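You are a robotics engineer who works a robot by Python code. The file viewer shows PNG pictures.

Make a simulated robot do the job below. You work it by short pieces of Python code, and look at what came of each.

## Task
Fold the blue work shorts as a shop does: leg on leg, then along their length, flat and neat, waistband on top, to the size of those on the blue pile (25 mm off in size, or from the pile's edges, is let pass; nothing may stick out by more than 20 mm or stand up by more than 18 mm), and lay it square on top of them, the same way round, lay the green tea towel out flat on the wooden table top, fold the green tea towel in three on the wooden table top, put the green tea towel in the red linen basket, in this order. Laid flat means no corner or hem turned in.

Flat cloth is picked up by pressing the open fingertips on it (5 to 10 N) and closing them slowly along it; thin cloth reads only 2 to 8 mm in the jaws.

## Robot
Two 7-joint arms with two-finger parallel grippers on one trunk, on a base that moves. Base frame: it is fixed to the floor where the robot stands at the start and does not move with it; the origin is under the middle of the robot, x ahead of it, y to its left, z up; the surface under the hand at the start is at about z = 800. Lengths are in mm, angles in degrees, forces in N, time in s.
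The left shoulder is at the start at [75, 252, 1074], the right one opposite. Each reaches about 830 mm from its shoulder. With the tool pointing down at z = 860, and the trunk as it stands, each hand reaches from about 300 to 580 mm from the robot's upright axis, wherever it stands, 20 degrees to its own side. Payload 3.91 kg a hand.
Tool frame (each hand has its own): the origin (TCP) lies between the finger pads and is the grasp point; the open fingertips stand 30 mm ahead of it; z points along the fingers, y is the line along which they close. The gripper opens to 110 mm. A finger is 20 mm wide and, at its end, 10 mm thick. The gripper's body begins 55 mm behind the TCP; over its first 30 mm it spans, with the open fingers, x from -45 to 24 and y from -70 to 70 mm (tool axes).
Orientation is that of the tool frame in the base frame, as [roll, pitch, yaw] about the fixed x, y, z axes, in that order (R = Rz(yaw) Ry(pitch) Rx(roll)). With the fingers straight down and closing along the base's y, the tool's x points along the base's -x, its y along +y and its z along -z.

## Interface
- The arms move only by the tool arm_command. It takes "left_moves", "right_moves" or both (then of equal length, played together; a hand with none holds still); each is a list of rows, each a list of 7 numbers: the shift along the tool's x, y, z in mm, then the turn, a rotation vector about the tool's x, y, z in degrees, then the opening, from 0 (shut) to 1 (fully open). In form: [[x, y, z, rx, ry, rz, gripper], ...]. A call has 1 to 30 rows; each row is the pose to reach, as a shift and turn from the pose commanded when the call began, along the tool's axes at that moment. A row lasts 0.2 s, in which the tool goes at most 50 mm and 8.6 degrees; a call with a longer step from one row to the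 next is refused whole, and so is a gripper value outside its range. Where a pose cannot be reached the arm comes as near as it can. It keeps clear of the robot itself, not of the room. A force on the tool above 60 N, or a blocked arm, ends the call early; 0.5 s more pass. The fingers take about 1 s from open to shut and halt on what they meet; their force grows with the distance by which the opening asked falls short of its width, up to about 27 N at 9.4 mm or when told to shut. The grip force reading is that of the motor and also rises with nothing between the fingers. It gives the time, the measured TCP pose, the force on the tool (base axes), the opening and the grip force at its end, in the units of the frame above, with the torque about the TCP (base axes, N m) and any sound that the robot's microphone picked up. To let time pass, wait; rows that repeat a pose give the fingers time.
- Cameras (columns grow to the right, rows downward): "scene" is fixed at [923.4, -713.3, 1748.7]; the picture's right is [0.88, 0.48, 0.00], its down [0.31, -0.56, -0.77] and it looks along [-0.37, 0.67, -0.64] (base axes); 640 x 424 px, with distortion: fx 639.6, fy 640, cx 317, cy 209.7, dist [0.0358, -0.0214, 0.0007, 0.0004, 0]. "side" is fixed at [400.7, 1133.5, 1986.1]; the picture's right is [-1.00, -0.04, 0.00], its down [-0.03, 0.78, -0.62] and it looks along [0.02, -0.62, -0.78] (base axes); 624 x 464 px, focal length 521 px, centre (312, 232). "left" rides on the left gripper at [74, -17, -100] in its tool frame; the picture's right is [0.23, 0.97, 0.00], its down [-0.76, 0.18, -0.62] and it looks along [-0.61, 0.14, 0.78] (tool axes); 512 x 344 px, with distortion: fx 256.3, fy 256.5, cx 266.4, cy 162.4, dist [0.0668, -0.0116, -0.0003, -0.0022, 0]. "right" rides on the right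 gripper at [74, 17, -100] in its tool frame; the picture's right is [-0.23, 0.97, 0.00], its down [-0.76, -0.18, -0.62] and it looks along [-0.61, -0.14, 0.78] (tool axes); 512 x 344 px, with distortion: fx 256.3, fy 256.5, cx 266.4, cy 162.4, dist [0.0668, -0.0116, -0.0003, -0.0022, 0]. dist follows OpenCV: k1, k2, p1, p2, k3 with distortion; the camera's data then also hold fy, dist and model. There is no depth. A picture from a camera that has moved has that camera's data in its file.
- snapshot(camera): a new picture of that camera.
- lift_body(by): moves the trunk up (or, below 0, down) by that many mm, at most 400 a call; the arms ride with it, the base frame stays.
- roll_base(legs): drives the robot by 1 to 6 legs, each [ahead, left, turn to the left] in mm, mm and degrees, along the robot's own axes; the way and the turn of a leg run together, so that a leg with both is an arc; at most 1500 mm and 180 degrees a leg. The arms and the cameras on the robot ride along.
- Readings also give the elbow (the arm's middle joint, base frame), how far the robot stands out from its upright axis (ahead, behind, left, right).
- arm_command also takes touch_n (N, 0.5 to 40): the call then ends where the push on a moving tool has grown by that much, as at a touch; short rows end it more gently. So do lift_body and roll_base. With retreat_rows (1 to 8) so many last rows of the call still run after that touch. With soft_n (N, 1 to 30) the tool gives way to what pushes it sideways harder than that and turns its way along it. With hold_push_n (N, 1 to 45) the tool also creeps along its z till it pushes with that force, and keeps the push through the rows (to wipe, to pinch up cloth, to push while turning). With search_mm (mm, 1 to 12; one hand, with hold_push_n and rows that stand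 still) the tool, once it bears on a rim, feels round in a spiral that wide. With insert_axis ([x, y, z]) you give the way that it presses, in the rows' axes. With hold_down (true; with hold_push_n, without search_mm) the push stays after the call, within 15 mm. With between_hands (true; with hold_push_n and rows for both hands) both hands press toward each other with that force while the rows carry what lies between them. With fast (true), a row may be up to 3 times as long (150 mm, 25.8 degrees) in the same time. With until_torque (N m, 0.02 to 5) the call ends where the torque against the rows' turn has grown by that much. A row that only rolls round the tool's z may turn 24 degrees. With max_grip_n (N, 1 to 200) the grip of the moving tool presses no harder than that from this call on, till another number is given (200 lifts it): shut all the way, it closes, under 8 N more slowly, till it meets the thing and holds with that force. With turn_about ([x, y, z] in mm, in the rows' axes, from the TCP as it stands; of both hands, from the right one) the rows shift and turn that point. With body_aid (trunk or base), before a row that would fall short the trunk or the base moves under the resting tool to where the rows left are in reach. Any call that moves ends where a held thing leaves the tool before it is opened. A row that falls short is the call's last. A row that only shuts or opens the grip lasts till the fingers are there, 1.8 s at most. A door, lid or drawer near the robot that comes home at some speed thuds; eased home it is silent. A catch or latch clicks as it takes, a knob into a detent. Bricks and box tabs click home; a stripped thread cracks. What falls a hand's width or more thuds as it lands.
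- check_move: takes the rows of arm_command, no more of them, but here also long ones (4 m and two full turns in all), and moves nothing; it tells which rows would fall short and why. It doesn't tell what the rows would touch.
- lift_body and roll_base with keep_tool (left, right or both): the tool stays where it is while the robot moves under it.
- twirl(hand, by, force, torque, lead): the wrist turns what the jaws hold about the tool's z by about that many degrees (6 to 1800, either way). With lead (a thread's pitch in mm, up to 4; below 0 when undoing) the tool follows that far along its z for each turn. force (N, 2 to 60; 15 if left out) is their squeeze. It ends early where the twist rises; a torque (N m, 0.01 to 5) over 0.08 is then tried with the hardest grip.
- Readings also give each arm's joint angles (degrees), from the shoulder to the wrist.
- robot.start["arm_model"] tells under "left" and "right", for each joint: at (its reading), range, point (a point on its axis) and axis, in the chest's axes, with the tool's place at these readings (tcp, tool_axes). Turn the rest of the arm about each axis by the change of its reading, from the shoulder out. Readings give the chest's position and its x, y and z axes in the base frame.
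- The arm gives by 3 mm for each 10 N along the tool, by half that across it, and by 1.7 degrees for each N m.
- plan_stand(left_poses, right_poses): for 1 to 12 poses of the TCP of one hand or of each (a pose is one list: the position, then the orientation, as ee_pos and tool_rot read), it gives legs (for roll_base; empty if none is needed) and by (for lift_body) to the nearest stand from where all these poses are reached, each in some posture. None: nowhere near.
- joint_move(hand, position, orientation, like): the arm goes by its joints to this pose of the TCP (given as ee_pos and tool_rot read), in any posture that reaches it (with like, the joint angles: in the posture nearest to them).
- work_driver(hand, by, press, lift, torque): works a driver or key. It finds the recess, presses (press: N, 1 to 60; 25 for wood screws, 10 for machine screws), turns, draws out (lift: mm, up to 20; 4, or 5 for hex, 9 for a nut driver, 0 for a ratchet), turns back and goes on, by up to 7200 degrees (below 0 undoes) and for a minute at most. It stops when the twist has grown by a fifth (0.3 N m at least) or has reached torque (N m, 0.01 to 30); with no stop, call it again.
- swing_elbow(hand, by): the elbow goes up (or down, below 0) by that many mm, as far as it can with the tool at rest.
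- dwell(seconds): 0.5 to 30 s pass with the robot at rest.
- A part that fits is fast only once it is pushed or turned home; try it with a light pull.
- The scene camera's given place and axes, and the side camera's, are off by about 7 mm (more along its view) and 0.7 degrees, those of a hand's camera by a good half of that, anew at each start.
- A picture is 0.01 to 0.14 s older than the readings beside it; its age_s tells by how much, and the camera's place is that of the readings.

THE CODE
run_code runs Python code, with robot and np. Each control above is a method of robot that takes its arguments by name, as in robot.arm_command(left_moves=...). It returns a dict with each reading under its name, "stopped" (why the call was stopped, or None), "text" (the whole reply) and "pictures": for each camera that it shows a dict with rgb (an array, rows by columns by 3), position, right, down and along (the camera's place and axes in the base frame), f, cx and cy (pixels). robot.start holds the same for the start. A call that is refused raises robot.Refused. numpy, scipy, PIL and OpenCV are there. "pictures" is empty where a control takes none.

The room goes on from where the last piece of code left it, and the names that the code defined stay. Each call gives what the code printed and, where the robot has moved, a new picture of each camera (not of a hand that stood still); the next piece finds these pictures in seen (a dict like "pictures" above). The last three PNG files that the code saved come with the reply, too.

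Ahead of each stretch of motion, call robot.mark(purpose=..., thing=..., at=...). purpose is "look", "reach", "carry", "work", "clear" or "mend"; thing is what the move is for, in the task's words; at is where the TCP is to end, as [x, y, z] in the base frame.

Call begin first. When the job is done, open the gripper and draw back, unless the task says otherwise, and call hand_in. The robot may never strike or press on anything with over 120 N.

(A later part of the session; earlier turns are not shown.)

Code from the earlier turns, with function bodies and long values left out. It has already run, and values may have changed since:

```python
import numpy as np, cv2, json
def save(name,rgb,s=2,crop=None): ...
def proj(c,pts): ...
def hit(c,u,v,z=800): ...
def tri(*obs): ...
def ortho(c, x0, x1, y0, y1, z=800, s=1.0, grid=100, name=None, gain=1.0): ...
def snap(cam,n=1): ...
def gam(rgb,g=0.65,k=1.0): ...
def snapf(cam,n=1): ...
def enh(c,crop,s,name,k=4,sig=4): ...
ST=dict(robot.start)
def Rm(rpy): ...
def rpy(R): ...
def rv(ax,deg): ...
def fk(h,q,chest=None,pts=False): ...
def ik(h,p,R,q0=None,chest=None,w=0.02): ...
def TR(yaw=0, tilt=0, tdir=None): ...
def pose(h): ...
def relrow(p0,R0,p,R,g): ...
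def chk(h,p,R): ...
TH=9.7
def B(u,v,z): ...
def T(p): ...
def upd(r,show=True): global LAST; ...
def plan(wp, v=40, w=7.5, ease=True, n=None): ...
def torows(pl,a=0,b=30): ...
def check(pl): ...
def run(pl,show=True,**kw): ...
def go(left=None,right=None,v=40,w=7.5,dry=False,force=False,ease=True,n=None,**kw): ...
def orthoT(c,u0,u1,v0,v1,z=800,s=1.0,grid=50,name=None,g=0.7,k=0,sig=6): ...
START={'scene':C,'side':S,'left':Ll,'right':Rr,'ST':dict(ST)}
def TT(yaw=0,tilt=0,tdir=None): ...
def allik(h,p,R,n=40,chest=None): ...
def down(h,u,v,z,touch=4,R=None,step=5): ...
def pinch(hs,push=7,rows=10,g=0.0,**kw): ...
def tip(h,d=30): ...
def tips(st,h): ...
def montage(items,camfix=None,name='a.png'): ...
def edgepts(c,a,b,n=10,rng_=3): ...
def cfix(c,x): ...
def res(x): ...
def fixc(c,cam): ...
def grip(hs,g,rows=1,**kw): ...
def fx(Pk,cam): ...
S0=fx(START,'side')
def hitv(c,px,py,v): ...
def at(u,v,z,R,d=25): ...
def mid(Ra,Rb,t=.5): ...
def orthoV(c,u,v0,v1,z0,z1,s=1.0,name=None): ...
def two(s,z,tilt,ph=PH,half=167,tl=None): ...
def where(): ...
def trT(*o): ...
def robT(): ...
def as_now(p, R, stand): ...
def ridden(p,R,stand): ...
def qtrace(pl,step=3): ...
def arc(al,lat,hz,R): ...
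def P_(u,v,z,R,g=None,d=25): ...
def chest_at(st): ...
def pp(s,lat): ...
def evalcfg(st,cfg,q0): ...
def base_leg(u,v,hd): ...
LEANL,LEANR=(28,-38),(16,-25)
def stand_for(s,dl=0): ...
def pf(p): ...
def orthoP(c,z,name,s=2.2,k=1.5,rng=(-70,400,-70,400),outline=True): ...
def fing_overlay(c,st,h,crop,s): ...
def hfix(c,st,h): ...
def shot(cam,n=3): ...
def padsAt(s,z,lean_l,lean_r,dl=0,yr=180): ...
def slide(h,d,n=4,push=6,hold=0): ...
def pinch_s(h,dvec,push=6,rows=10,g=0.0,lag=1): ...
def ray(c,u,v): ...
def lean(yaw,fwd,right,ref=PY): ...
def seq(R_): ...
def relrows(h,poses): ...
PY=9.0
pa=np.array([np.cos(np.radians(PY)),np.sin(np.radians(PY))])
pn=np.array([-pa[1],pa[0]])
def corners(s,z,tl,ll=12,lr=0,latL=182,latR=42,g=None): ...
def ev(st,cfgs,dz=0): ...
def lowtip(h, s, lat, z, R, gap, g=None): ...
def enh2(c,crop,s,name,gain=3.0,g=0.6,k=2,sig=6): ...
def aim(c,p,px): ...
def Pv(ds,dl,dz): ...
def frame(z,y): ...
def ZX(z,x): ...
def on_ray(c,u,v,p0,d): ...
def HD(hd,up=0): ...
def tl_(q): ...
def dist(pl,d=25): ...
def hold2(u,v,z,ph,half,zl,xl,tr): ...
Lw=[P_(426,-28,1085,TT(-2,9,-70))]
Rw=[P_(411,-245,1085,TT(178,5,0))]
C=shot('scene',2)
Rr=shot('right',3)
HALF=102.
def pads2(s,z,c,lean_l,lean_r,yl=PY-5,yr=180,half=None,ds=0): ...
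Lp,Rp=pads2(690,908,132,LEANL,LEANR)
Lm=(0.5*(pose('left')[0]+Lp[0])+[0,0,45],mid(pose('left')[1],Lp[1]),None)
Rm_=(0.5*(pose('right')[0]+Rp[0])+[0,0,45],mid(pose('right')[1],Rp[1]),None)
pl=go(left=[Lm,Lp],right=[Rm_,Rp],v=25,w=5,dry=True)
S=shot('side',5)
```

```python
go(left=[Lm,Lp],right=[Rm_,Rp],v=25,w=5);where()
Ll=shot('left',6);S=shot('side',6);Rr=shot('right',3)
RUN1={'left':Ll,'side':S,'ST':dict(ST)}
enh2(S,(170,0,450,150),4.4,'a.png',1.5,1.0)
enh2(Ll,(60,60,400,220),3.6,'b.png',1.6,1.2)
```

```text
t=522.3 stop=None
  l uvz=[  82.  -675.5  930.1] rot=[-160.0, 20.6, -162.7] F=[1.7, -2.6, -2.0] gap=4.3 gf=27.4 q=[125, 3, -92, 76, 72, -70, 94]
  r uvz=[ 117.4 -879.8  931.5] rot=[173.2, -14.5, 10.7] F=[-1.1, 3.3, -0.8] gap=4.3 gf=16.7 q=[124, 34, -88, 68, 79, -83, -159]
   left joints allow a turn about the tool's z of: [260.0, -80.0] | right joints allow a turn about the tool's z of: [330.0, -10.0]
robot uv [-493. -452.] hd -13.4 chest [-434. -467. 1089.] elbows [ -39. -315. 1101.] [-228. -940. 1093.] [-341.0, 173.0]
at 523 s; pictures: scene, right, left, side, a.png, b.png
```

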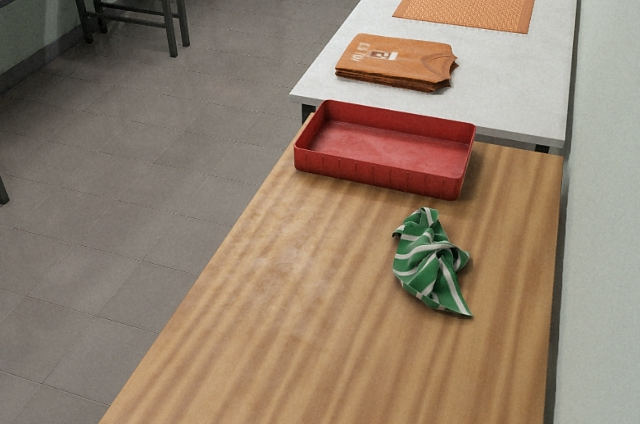

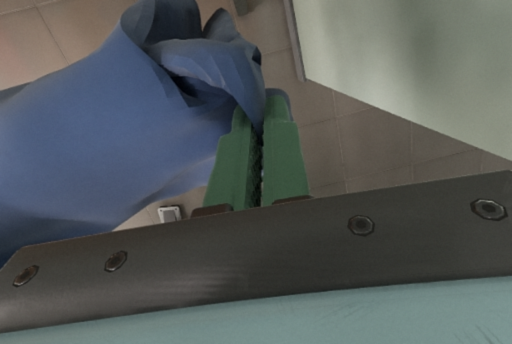

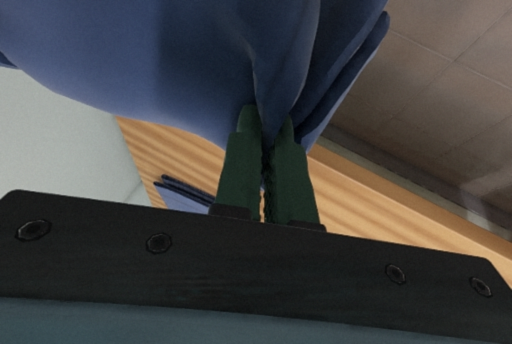

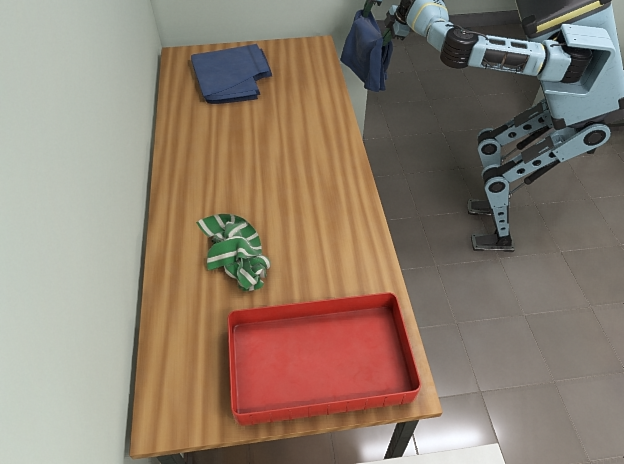

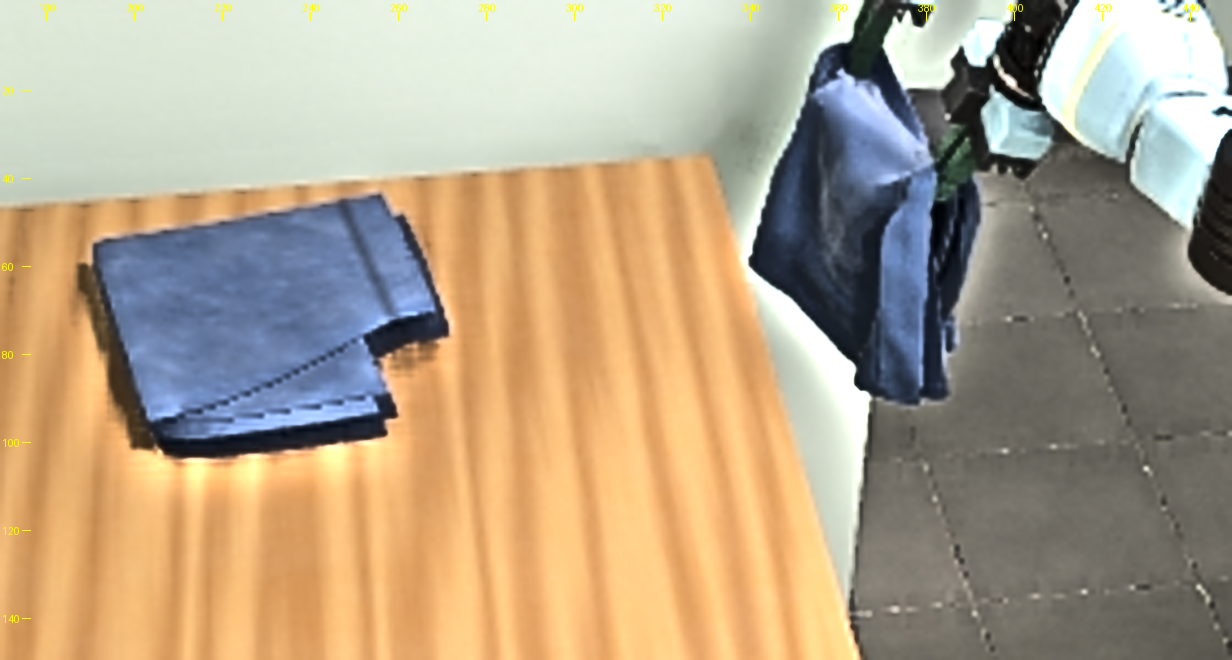

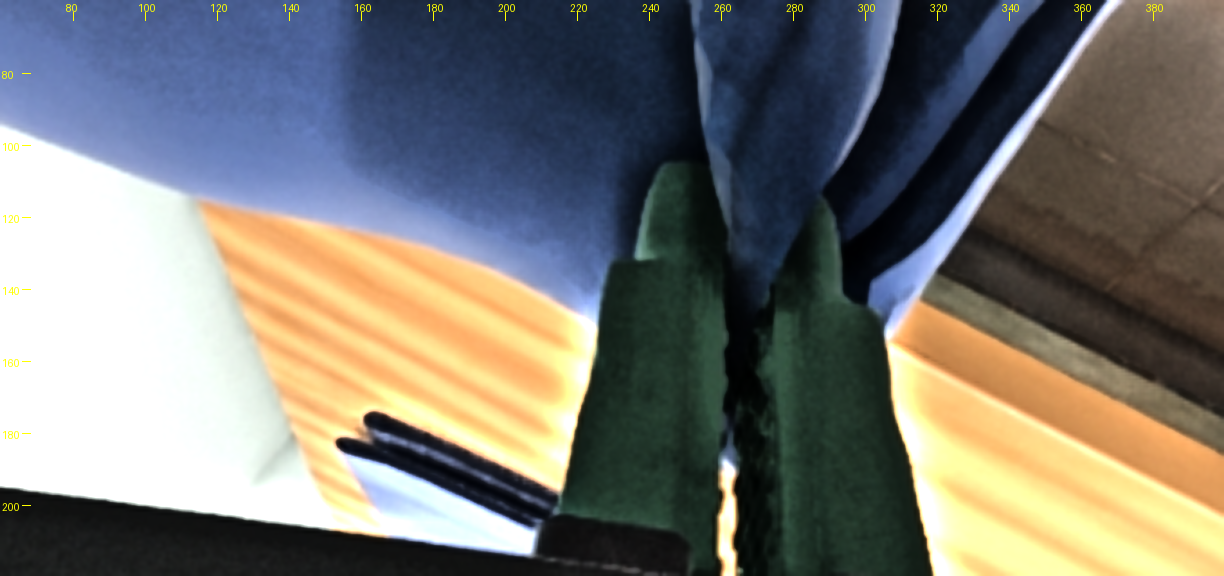

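```python
for a,b in(((154,183.5),(256.4,43.7)),((162,176),(261.3,49))):
    q=trT((Ll,*a),(S,*b));print(q,pf(B(*q[0])))
for px in((256.4,43.7),(190.6,54.3),(267.2,70),(252,76),(204,95.5)): print(px,pf(hit(S,*px,829)))
for px in((258,89),(259.5,94),(257,98.5),(271,76)): print(px,[pf(hit(S,*px,z)) for z in(803,812,822)])
upd(robot.roll_base(legs=[base_leg(*stand_for(385,4))]));where()
print(pf(tip('left',25)),pf(tip('right',25)))
Ll=shot('left',6);S=shot('side',6);Rr=shot('right',4)
RUN2={'left':Ll,'side':S,'right':Rr,'ST':dict(ST)}
enh2(S,(180,0,380,120),6,'a.png',1.5,1.0)
enh2(Ll,(60,0,400,220),3.4,'b.png',1.6,1.2)
enh2(Rr,(0,0,400,230),3,'c.png',1.6,1.2)
```

```text
(array([ 558.8, -885.8,  818.1]), [6.2, 6.2]) [262. -41. 818.]
(array([ 541.4, -875.3,  799.8]), [6.6, 6.6]) [277. -28. 800.]
(256.4, 43.7) [257. -12. 829.]
(190.6, 54.3) [ -5. -12. 829.]
(267.2, 70) [256. 176. 829.]
(252, 76) [193. 197. 829.]
(204, 95.5) [  3. 263. 829.]
(258, 89) [array([202., 245., 803.]), array([200., 257., 812.]), array([198., 271., 822.])]
(259.5, 94) [array([201., 276., 803.]), array([199., 288., 812.]), array([196., 302., 822.])]
(257, 98.5) [array([186., 300., 803.]), array([184., 312., 812.]), array([182., 325., 822.])]
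(271, 76) [array([268., 180., 803.]), array([265., 193., 812.]), array([262., 207., 822.])]
t=525.9 stop=None
  l uvz=[ 389.7 -628.9  929.6] rot=[-160.1, 20.6, -162.4] F=[1.7, -2.1, -1.9] gap=4.3 gf=26.8 q=[125, 2, -92, 76, 72, -70, 94]
  r uvz=[ 426.3 -832.4  931.3] rot=[173.1, -14.5, 11.0] F=[-0.8, 2.5, 0.0] gap=4.3 gf=16.7 q=[124, 34, -88, 68, 79, -83, -159]
robot uv [-181. -404.] hd -12.7 chest [-128. -423. 1089.] elbows [ 266. -268. 1101.] [  82. -894. 1093.] [-342.0, 172.0]
[380. 230. 908.] [378.  28. 907.]
at 526 s; pictures: scene, right, left, side, a.png, b.png, c.png
```

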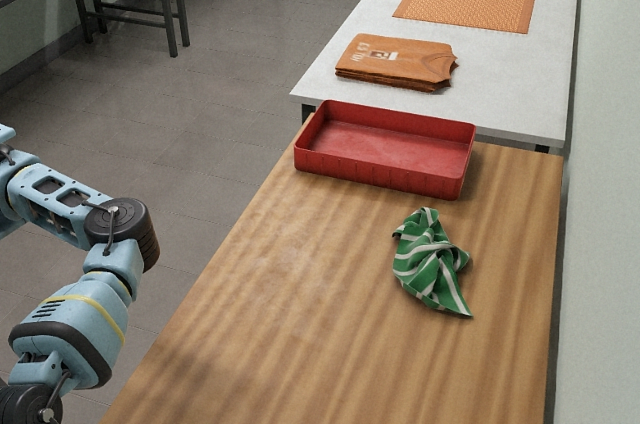

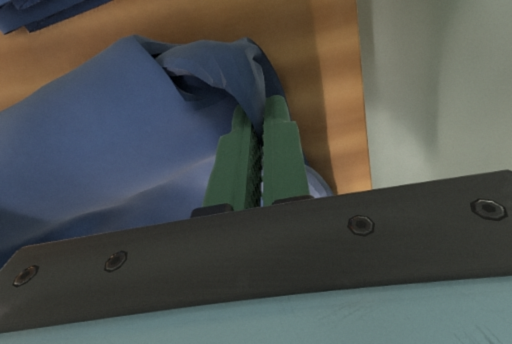

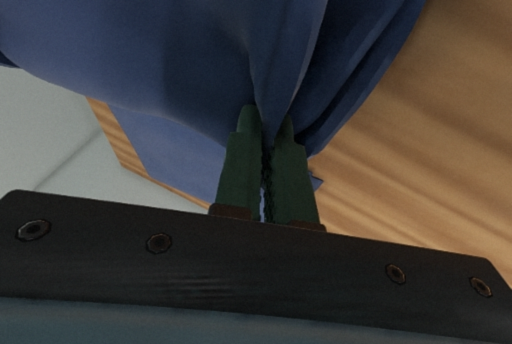

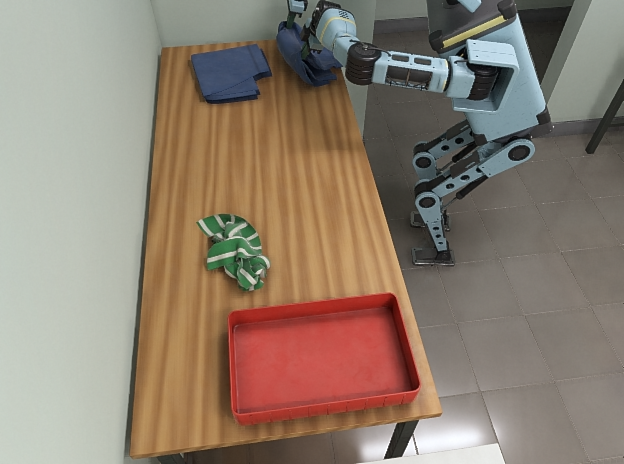

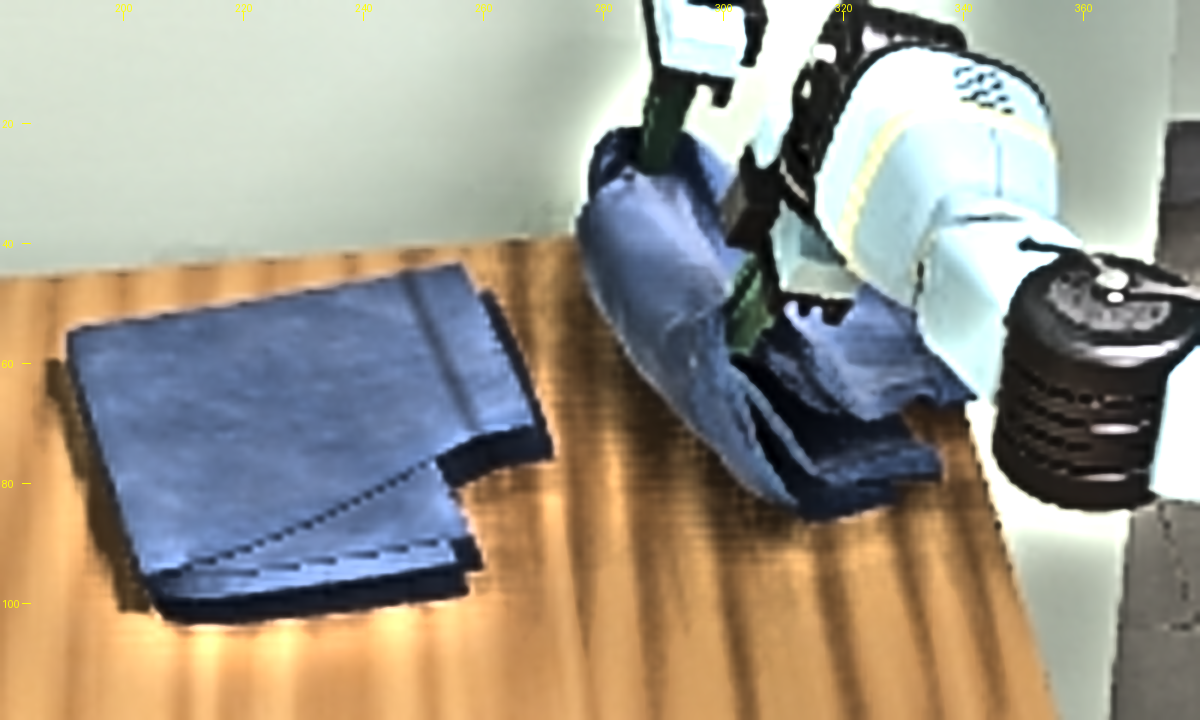

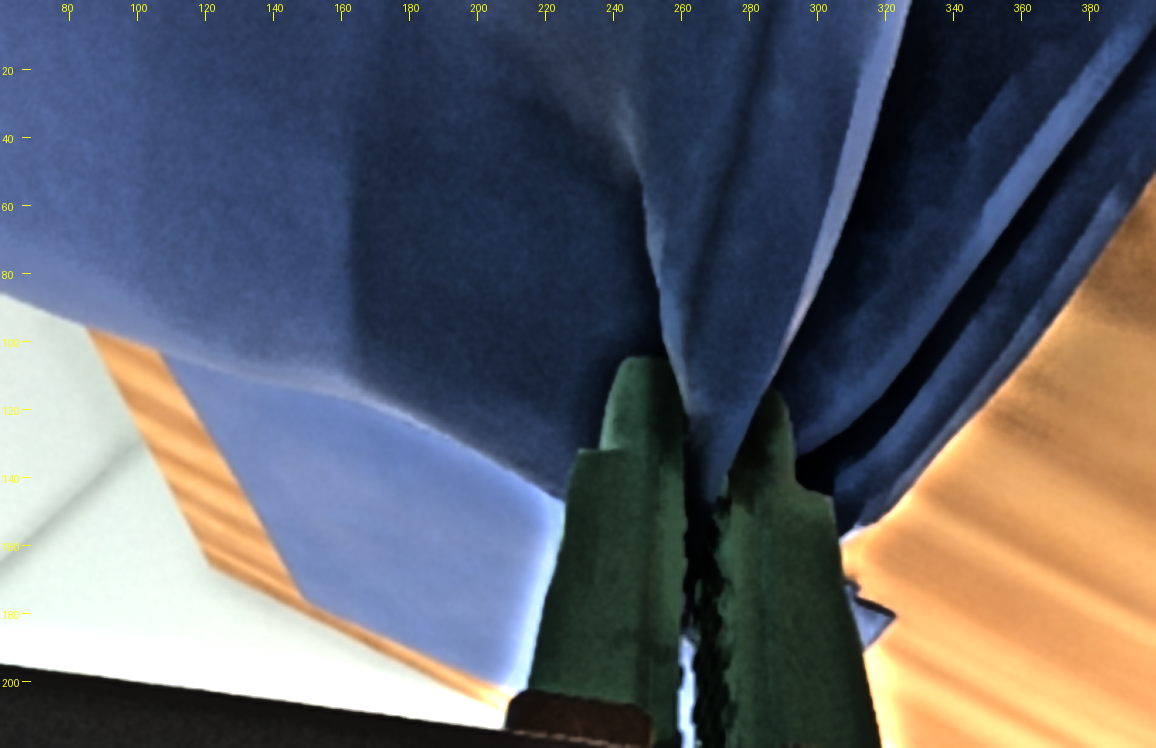

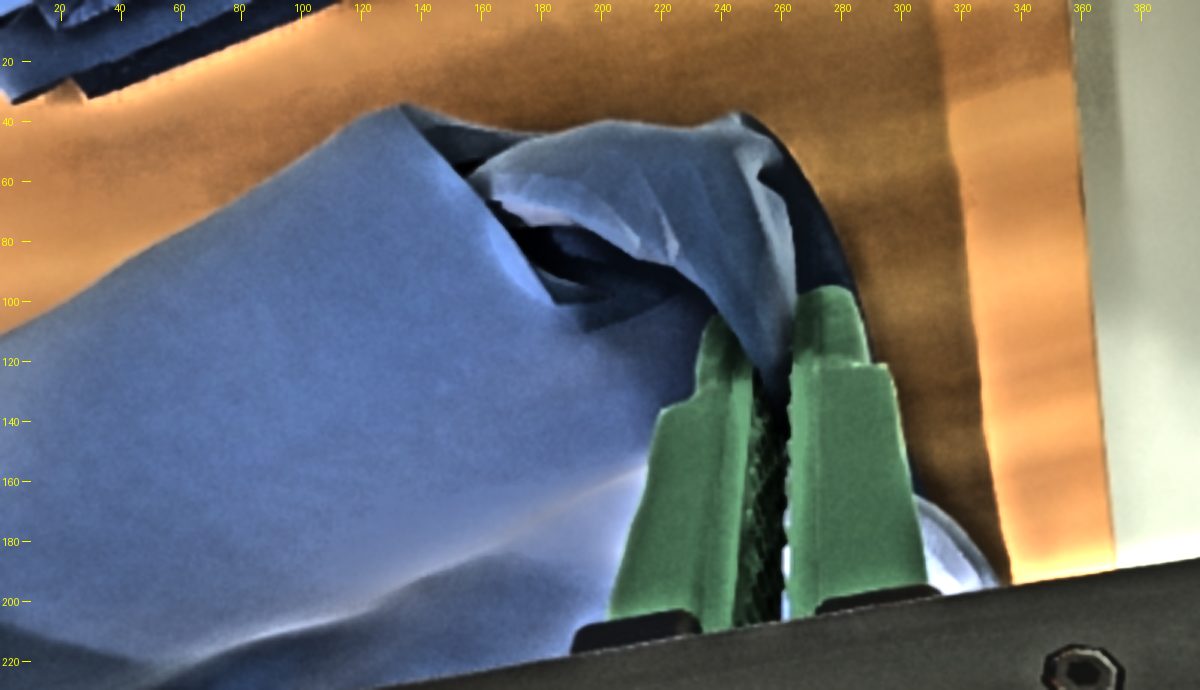

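```python
for px in((107,102),(127,138),(148.5,176),(205,202)): print('L',px,pf(hit(Ll,*px,829)),pf(hit(Ll,*px,825)))
print('hem corner',pf(hit(Ll,322,181,820)),pf(hit(Ll,322,181,815)),pf(B(*trT((Ll,322,181),(S,259.7,94))[0])))
print('far right corner',trT((Ll,148.5,176),(S,190.6,54.3)),pf(B(*trT((Ll,148.5,176),(S,190.6,54.3))[0])))
print('table corner',T(hit(Ll,120.5,165,803)),T(hit(S,161.5,46.7,803)),T(hit(Ll,85,96,803)))
print('tips in side',proj(S,np.array([tip('left'),tip('right')])).round(1))
for px in((3,34),(29,32),(110,1)): print('R',px,[pf(hit(Rr,*px,z)) for z in(806,817,828)])
print('table right edge by right cam',T(hit(Rr,356,2,803)),T(hit(Rr,371,179,803)), 'side',T(hit(S,260,39.8,803)))
```

```text
L (107, 102) [214. -22. 829.] [207. -29. 825.]
L (127, 138) [131. -28. 829.] [122. -35. 825.]
L (148.5, 176) [ -1. -35. 829.] [-13. -42. 825.]
L (205, 202) [ -9.  95. 829.] [-22.  91. 825.]
hem corner [216. 283. 820.] [209. 284. 815.] [200. 285. 809.]
far right corner (array([ 820. , -836.7,  822.8]), [6.0, 6.0]) [ -4. -34. 823.]
table corner [ 920.53766234 -951.61304046  803.        ] [ 939.87324559 -928.48807688  803.        ] [ 668.48691353 -940.17114586  803.        ]
tips in side [[302.2  54.6]
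 [287.5  26.8]]
R (3, 34) [array([268., 187., 806.]), array([271., 179., 817.]), array([275., 171., 828.])]
R (29, 32) [array([273., 169., 806.]), array([276., 162., 817.]), array([279., 155., 828.])]
R (110, 1) [array([276., 103., 806.]), array([279.,  99., 817.]), array([282.,  95., 828.])]
table right edge by right cam [ 482.12059778 -930.48012212  803.        ] [ 317.67243084 -932.59430802  803.        ] side [ 541.55680281 -925.88574612  803.        ]
at 526 s; pictures: none, as the robot has not moved
```

```python
for nm,px,z in(('waist L',(342,65.5),812),('hem inner leg',(336,79),808),('hem outer leg',(329,83),805),('belly',(313,86),810)): print(nm,pf(hit(S,*px,z)))
for px in((303,164),(330,193),(280,90),(245,38),(133,35)): print('R',px,[pf(hit(Rr,*px,z)) for z in(815,840,880)])
Sa=dict(S);Sa['rgb']=START['side']['rgb'] if 'side' in START else S0['rgb'];Sa.pop('rgbf',None)
orthoP(Sa,829,'a.png',s=1.8);orthoP(S,829,'b.png',s=1.8,rng=(-70,640,-90,400))
```

```text
waist L [544. 205. 812.]
hem inner leg [496. 276. 808.]
hem outer leg [464. 288. 805.]
belly [400. 295. 810.]
R (303, 164) [array([456.,  12., 815.]), array([444.,  13., 840.]), array([424.,  14., 880.])]
R (330, 193) [array([498.,  -3., 815.]), array([481.,  -1., 840.]), array([454.,   3., 880.])]
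R (280, 90) [array([382.,   8., 815.]), array([378.,   9., 840.]), array([371.,  11., 880.])]
R (245, 38) [array([334.,  19., 815.]), array([335.,  19., 840.]), array([337.,  19., 880.])]
R (133, 35) [array([302.,  97., 815.]), array([307.,  89., 840.]), array([314.,  75., 880.])]
at 526 s; pictures: a.png, b.png
```

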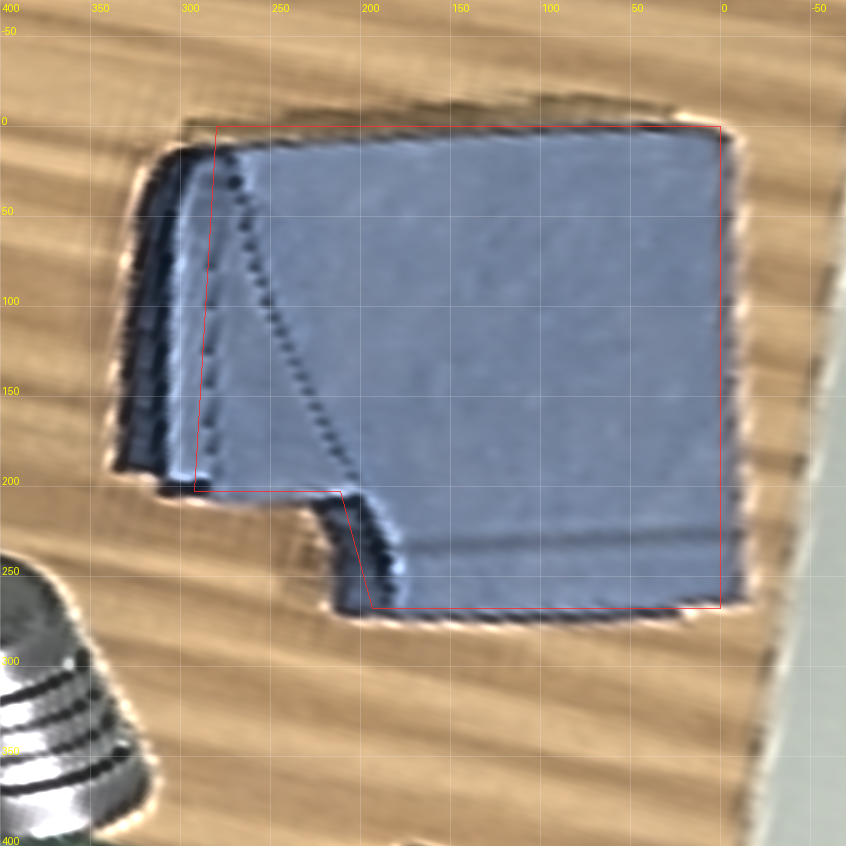

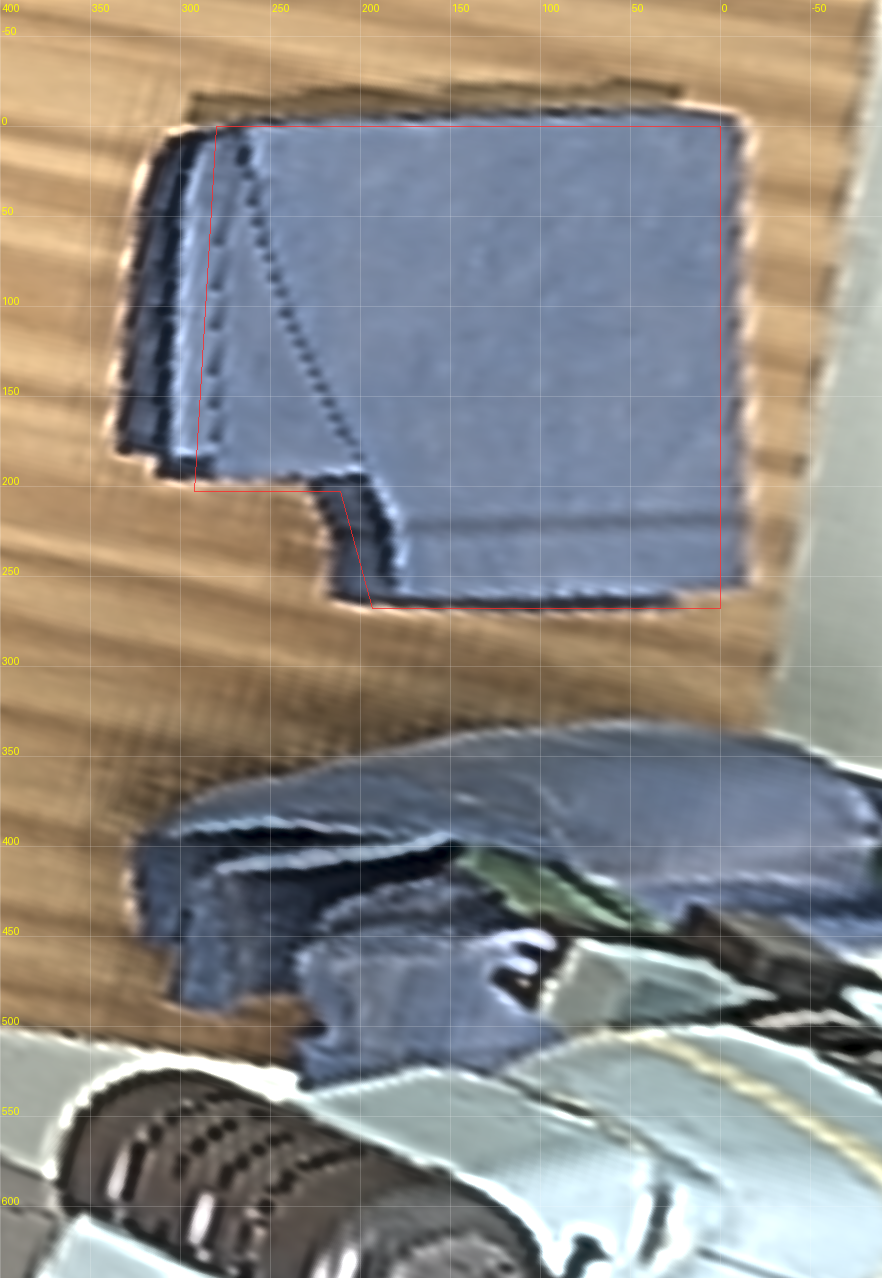

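```python
x,y,h=ST['robot x, y, heading'];c0=T([x,y,0])[:2];c1=c0+pa*270-pn*8
upd(robot.roll_base(legs=[base_leg(c1[0],c1[1],h-TH)]));where()
print(pf(tip('left',25)),pf(tip('right',25)))
Ll=shot('left',6);S=shot('side',8);Rr=shot('right',6)
RUN3={'left':Ll,'side':S,'right':Rr,'ST':dict(ST)}
enh2(S,(170,0,330,120),7.5,'a.png',1.5,1.0)
enh2(Ll,(60,0,460,220),3,'b.png',1.6,1.2)
enh2(Rr,(0,0,400,230),3,'c.png',1.6,1.2)
```

```text
t=528.2 stop=None
  l uvz=[ 659.3 -590.6  929.2] rot=[-160.0, 20.6, -162.3] F=[0.9, -1.9, -1.4] gap=4.3 gf=26.9 q=[125, 2, -92, 76, 72, -70, 94]
  r uvz=[ 696.  -793.3  931.1] rot=[173.1, -14.5, 11.1] F=[-1.4, 2.4, -0.1] gap=4.3 gf=15.9 q=[124, 34, -88, 68, 79, -83, -159]
robot uv [  89. -370.] hd -12.9 chest [ 141. -385. 1089.] elbows [ 534. -231. 1100.] [ 352. -857. 1093.] [-342.0, 172.0]
[108. 226. 907.] [106.  25. 907.]
at 528 s; pictures: scene, right, left, side, a.png, b.png, c.png
```

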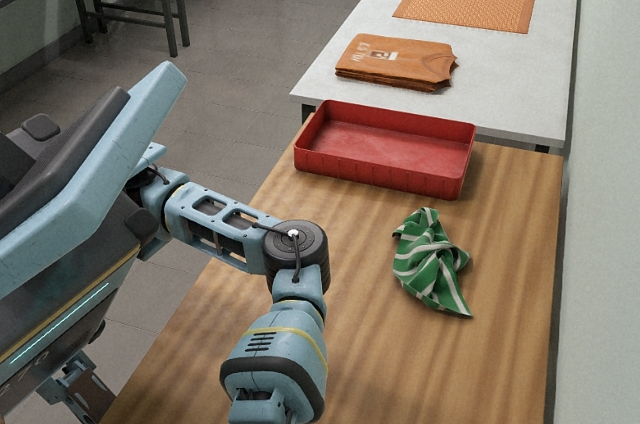

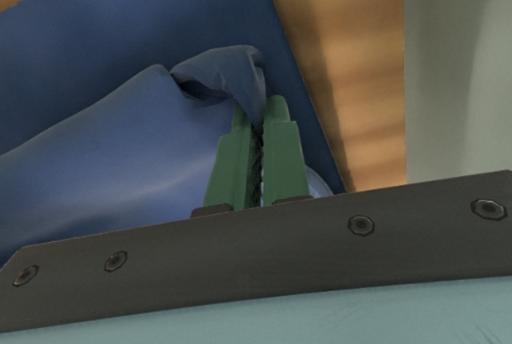

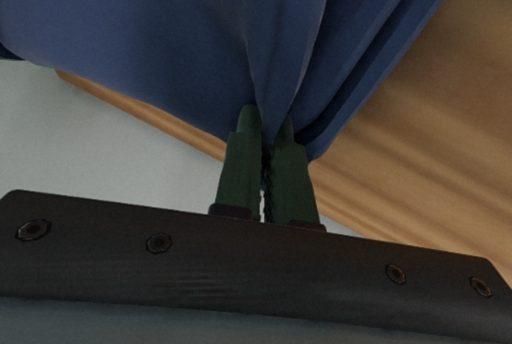

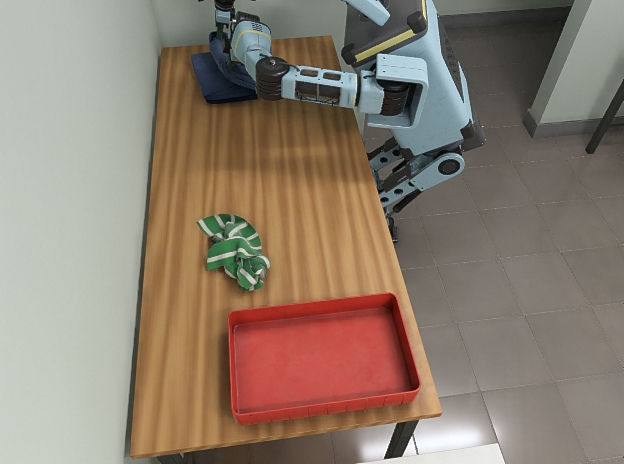

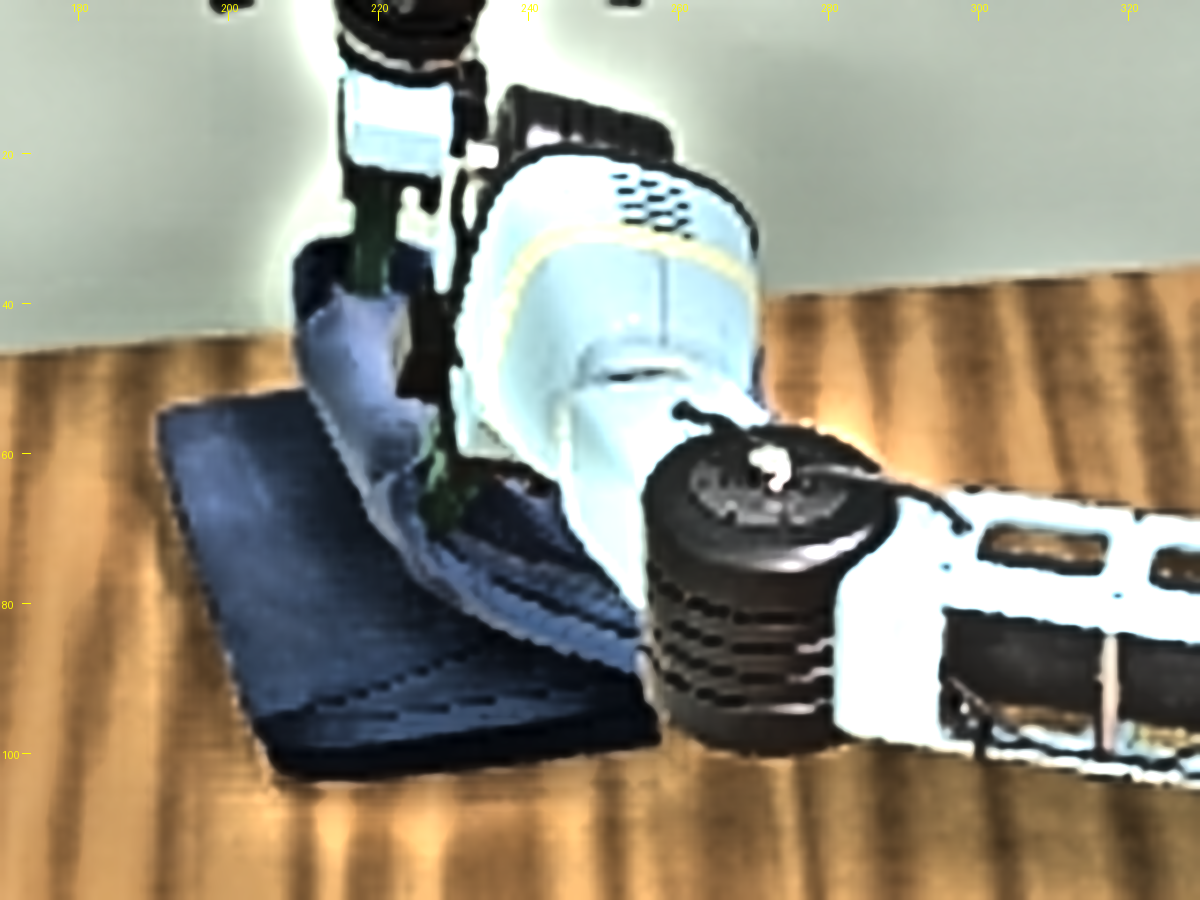

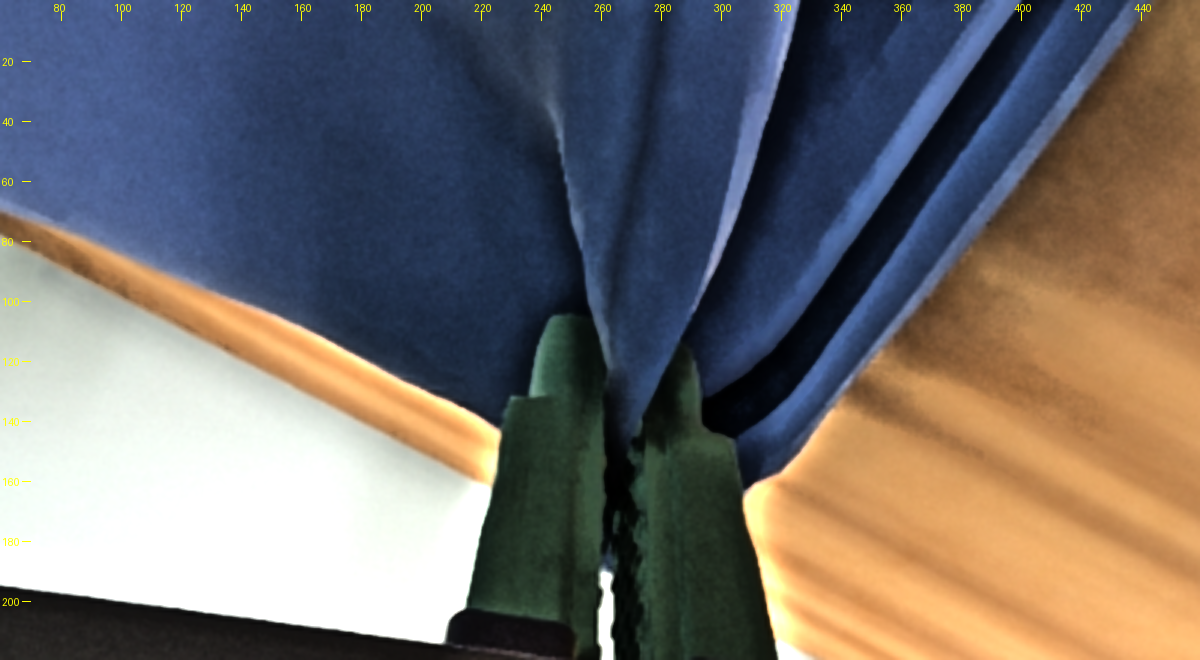

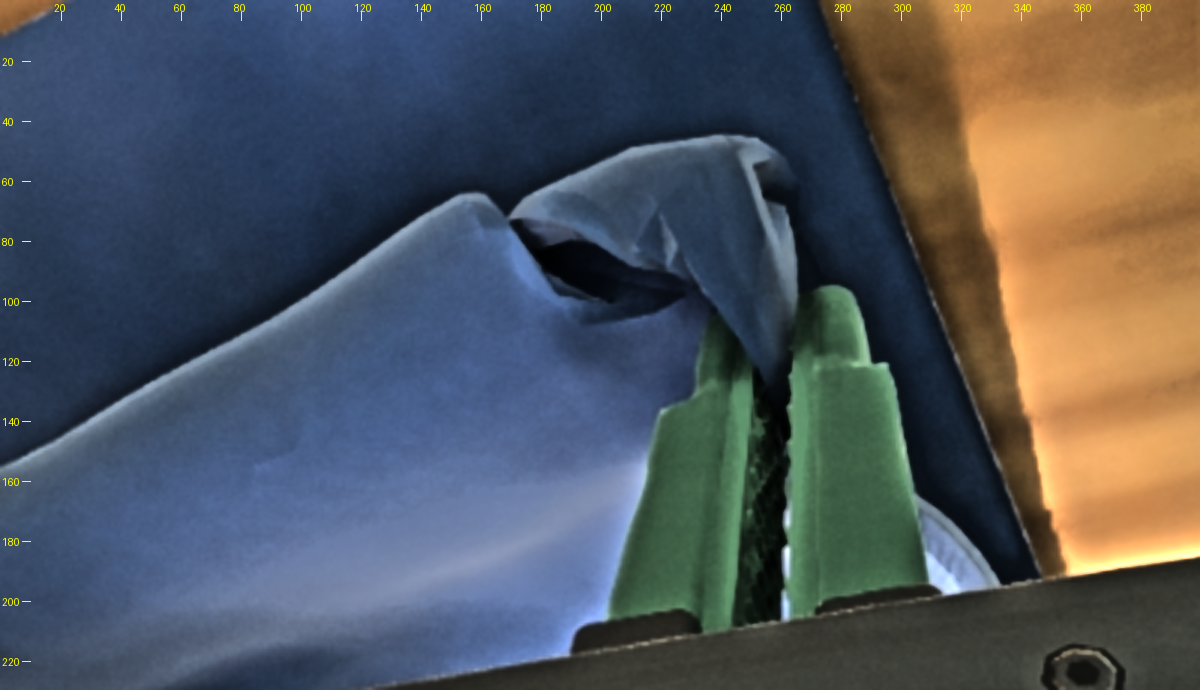

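```python
for px in((273,0),(310,97),(347,190),(15,0),(0,10)): print('R',px,pf(hit(Rr,*px,829)),pf(hit(Rr,*px,826)))
for px in((333,194),(305,164)): print('waist edge',px,[pf(hit(Rr,*px,z)) for z in(845,860)])
for px in((440,0),(380,85),(320,157)): print('L',px,[pf(hit(Ll,*px,z)) for z in(815,825,840)])
Lp,Rp=pads2(72,872,120,(19,-62),(9,-25),yr=182,half=100.5)
pl=go(left=[Lp],right=[Rp],v=12,w=3,dry=True);print(dist(pl))
```

```text
R (273, 0) [ 49. -12. 829.] [ 48. -13. 826.]
R (310, 97) [122. -16. 829.] [123. -17. 826.]
R (347, 190) [220. -22. 829.] [222. -23. 826.]
R (15, 0) [-10. 146. 829.] [-11. 148. 826.]
R (0, 10) [ -8. 159. 829.] [ -9. 161. 826.]
waist edge (333, 194) [array([208.,  -6., 845.]), array([198.,  -5., 860.])]
waist edge (305, 164) [array([170.,   7., 845.]), array([163.,   8., 860.])]
L (440, 0) [array([149., 287., 815.]), array([153., 285., 825.]), array([159., 282., 840.])]
L (380, 85) [array([ 90., 282., 815.]), array([ 97., 281., 825.]), array([108., 278., 840.])]
L (320, 157) [array([-18., 265., 815.]), array([ -5., 264., 825.]), array([ 15., 263., 840.])]
rows 6 CHECK: right hand would fall short: row 6 (row 6: joint 7 at its end (1 is at the shoulder); short by 3.0 mm and 1.0 degrees; another posture of the arm reaches the last pose; with body_aid the robot looks for a place from which the rows are in reach)
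[201, 201, 201, 201, 201, 201]
at 528 s; pictures: scene, side
```

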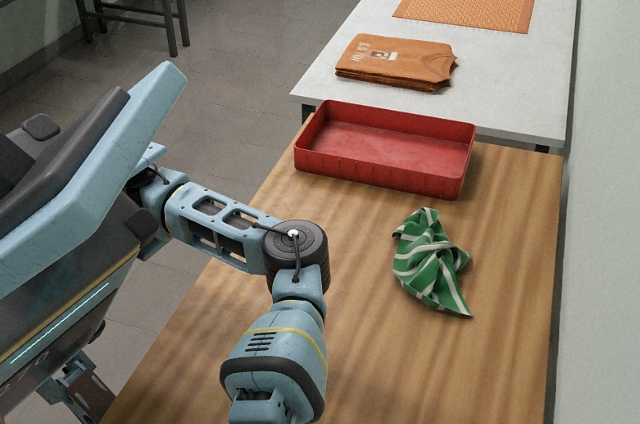

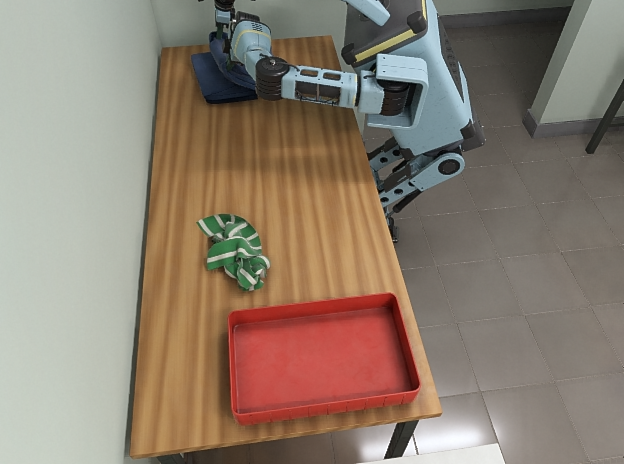

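```python
Lp,Rp=pads2(72,873,117,(19,-62),(9,-25),yr=174,half=100.5)
go(left=[Lp],right=[Rp],v=12,w=3)
x,y,h=ST['robot x, y, heading'];c=T([x,y,0])[:2]+pa*34
upd(robot.roll_base(legs=[base_leg(c[0],c[1],h-TH)]));where()
print(pf(tip('left',25)),pf(tip('right',25)))
Ll=shot('left',6);S=shot('side',8);Rr=shot('right',6)
RUN4={'left':Ll,'side':S,'right':Rr,'ST':dict(ST)}
enh2(S,(170,0,330,120),7.5,'a.png',1.5,1.0)
enh2(Ll,(0,0,460,220),2.7,'b.png',1.6,1.2)
enh2(Rr,(0,0,400,230),3,'c.png',1.6,1.2)
```

```text
t=530.0 stop=None
  l uvz=[ 701.3 -593.5  897.2] rot=[-162.5, 7.5, -165.2] F=[1.1, -2.8, -0.9] gap=4.3 gf=27.4 q=[120, -4, -87, 49, 85, -73, 70]
  r uvz=[ 733.1 -796.4  898.2] rot=[177.1, -8.5, 3.9] F=[-2.7, 2.8, -0.1] gap=4.3 gf=16.7 q=[121, 21, -87, 40, 83, -84, -167]
   left joints allow a turn about the tool's z of: [240.0, -100.0] | right joints allow a turn about the tool's z of: [340.0, 0.0]
t=531.5 stop=None
  l uvz=[ 733.4 -588.3  897.1] rot=[-162.4, 7.6, -165.2] F=[1.8, -2.8, -0.6] gap=4.3 gf=27.0 q=[120, -4, -87, 50, 85, -72, 70]
  r uvz=[ 765.3 -791.   898.6] rot=[177.1, -8.6, 3.9] F=[-1.2, 3.0, 0.5] gap=4.3 gf=17.2 q=[121, 21, -87, 40, 83, -84, -167]
robot uv [ 117. -368.] hd -12.7 chest [ 173. -380. 1089.] elbows [ 555. -263. 1070.] [ 430. -787. 1078.] [-342.0, 172.0]
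[ 40. 217. 873.] [ 40.  18. 874.]
at 531 s; pictures: scene, right, left, side, a.png, b.png, c.png
```

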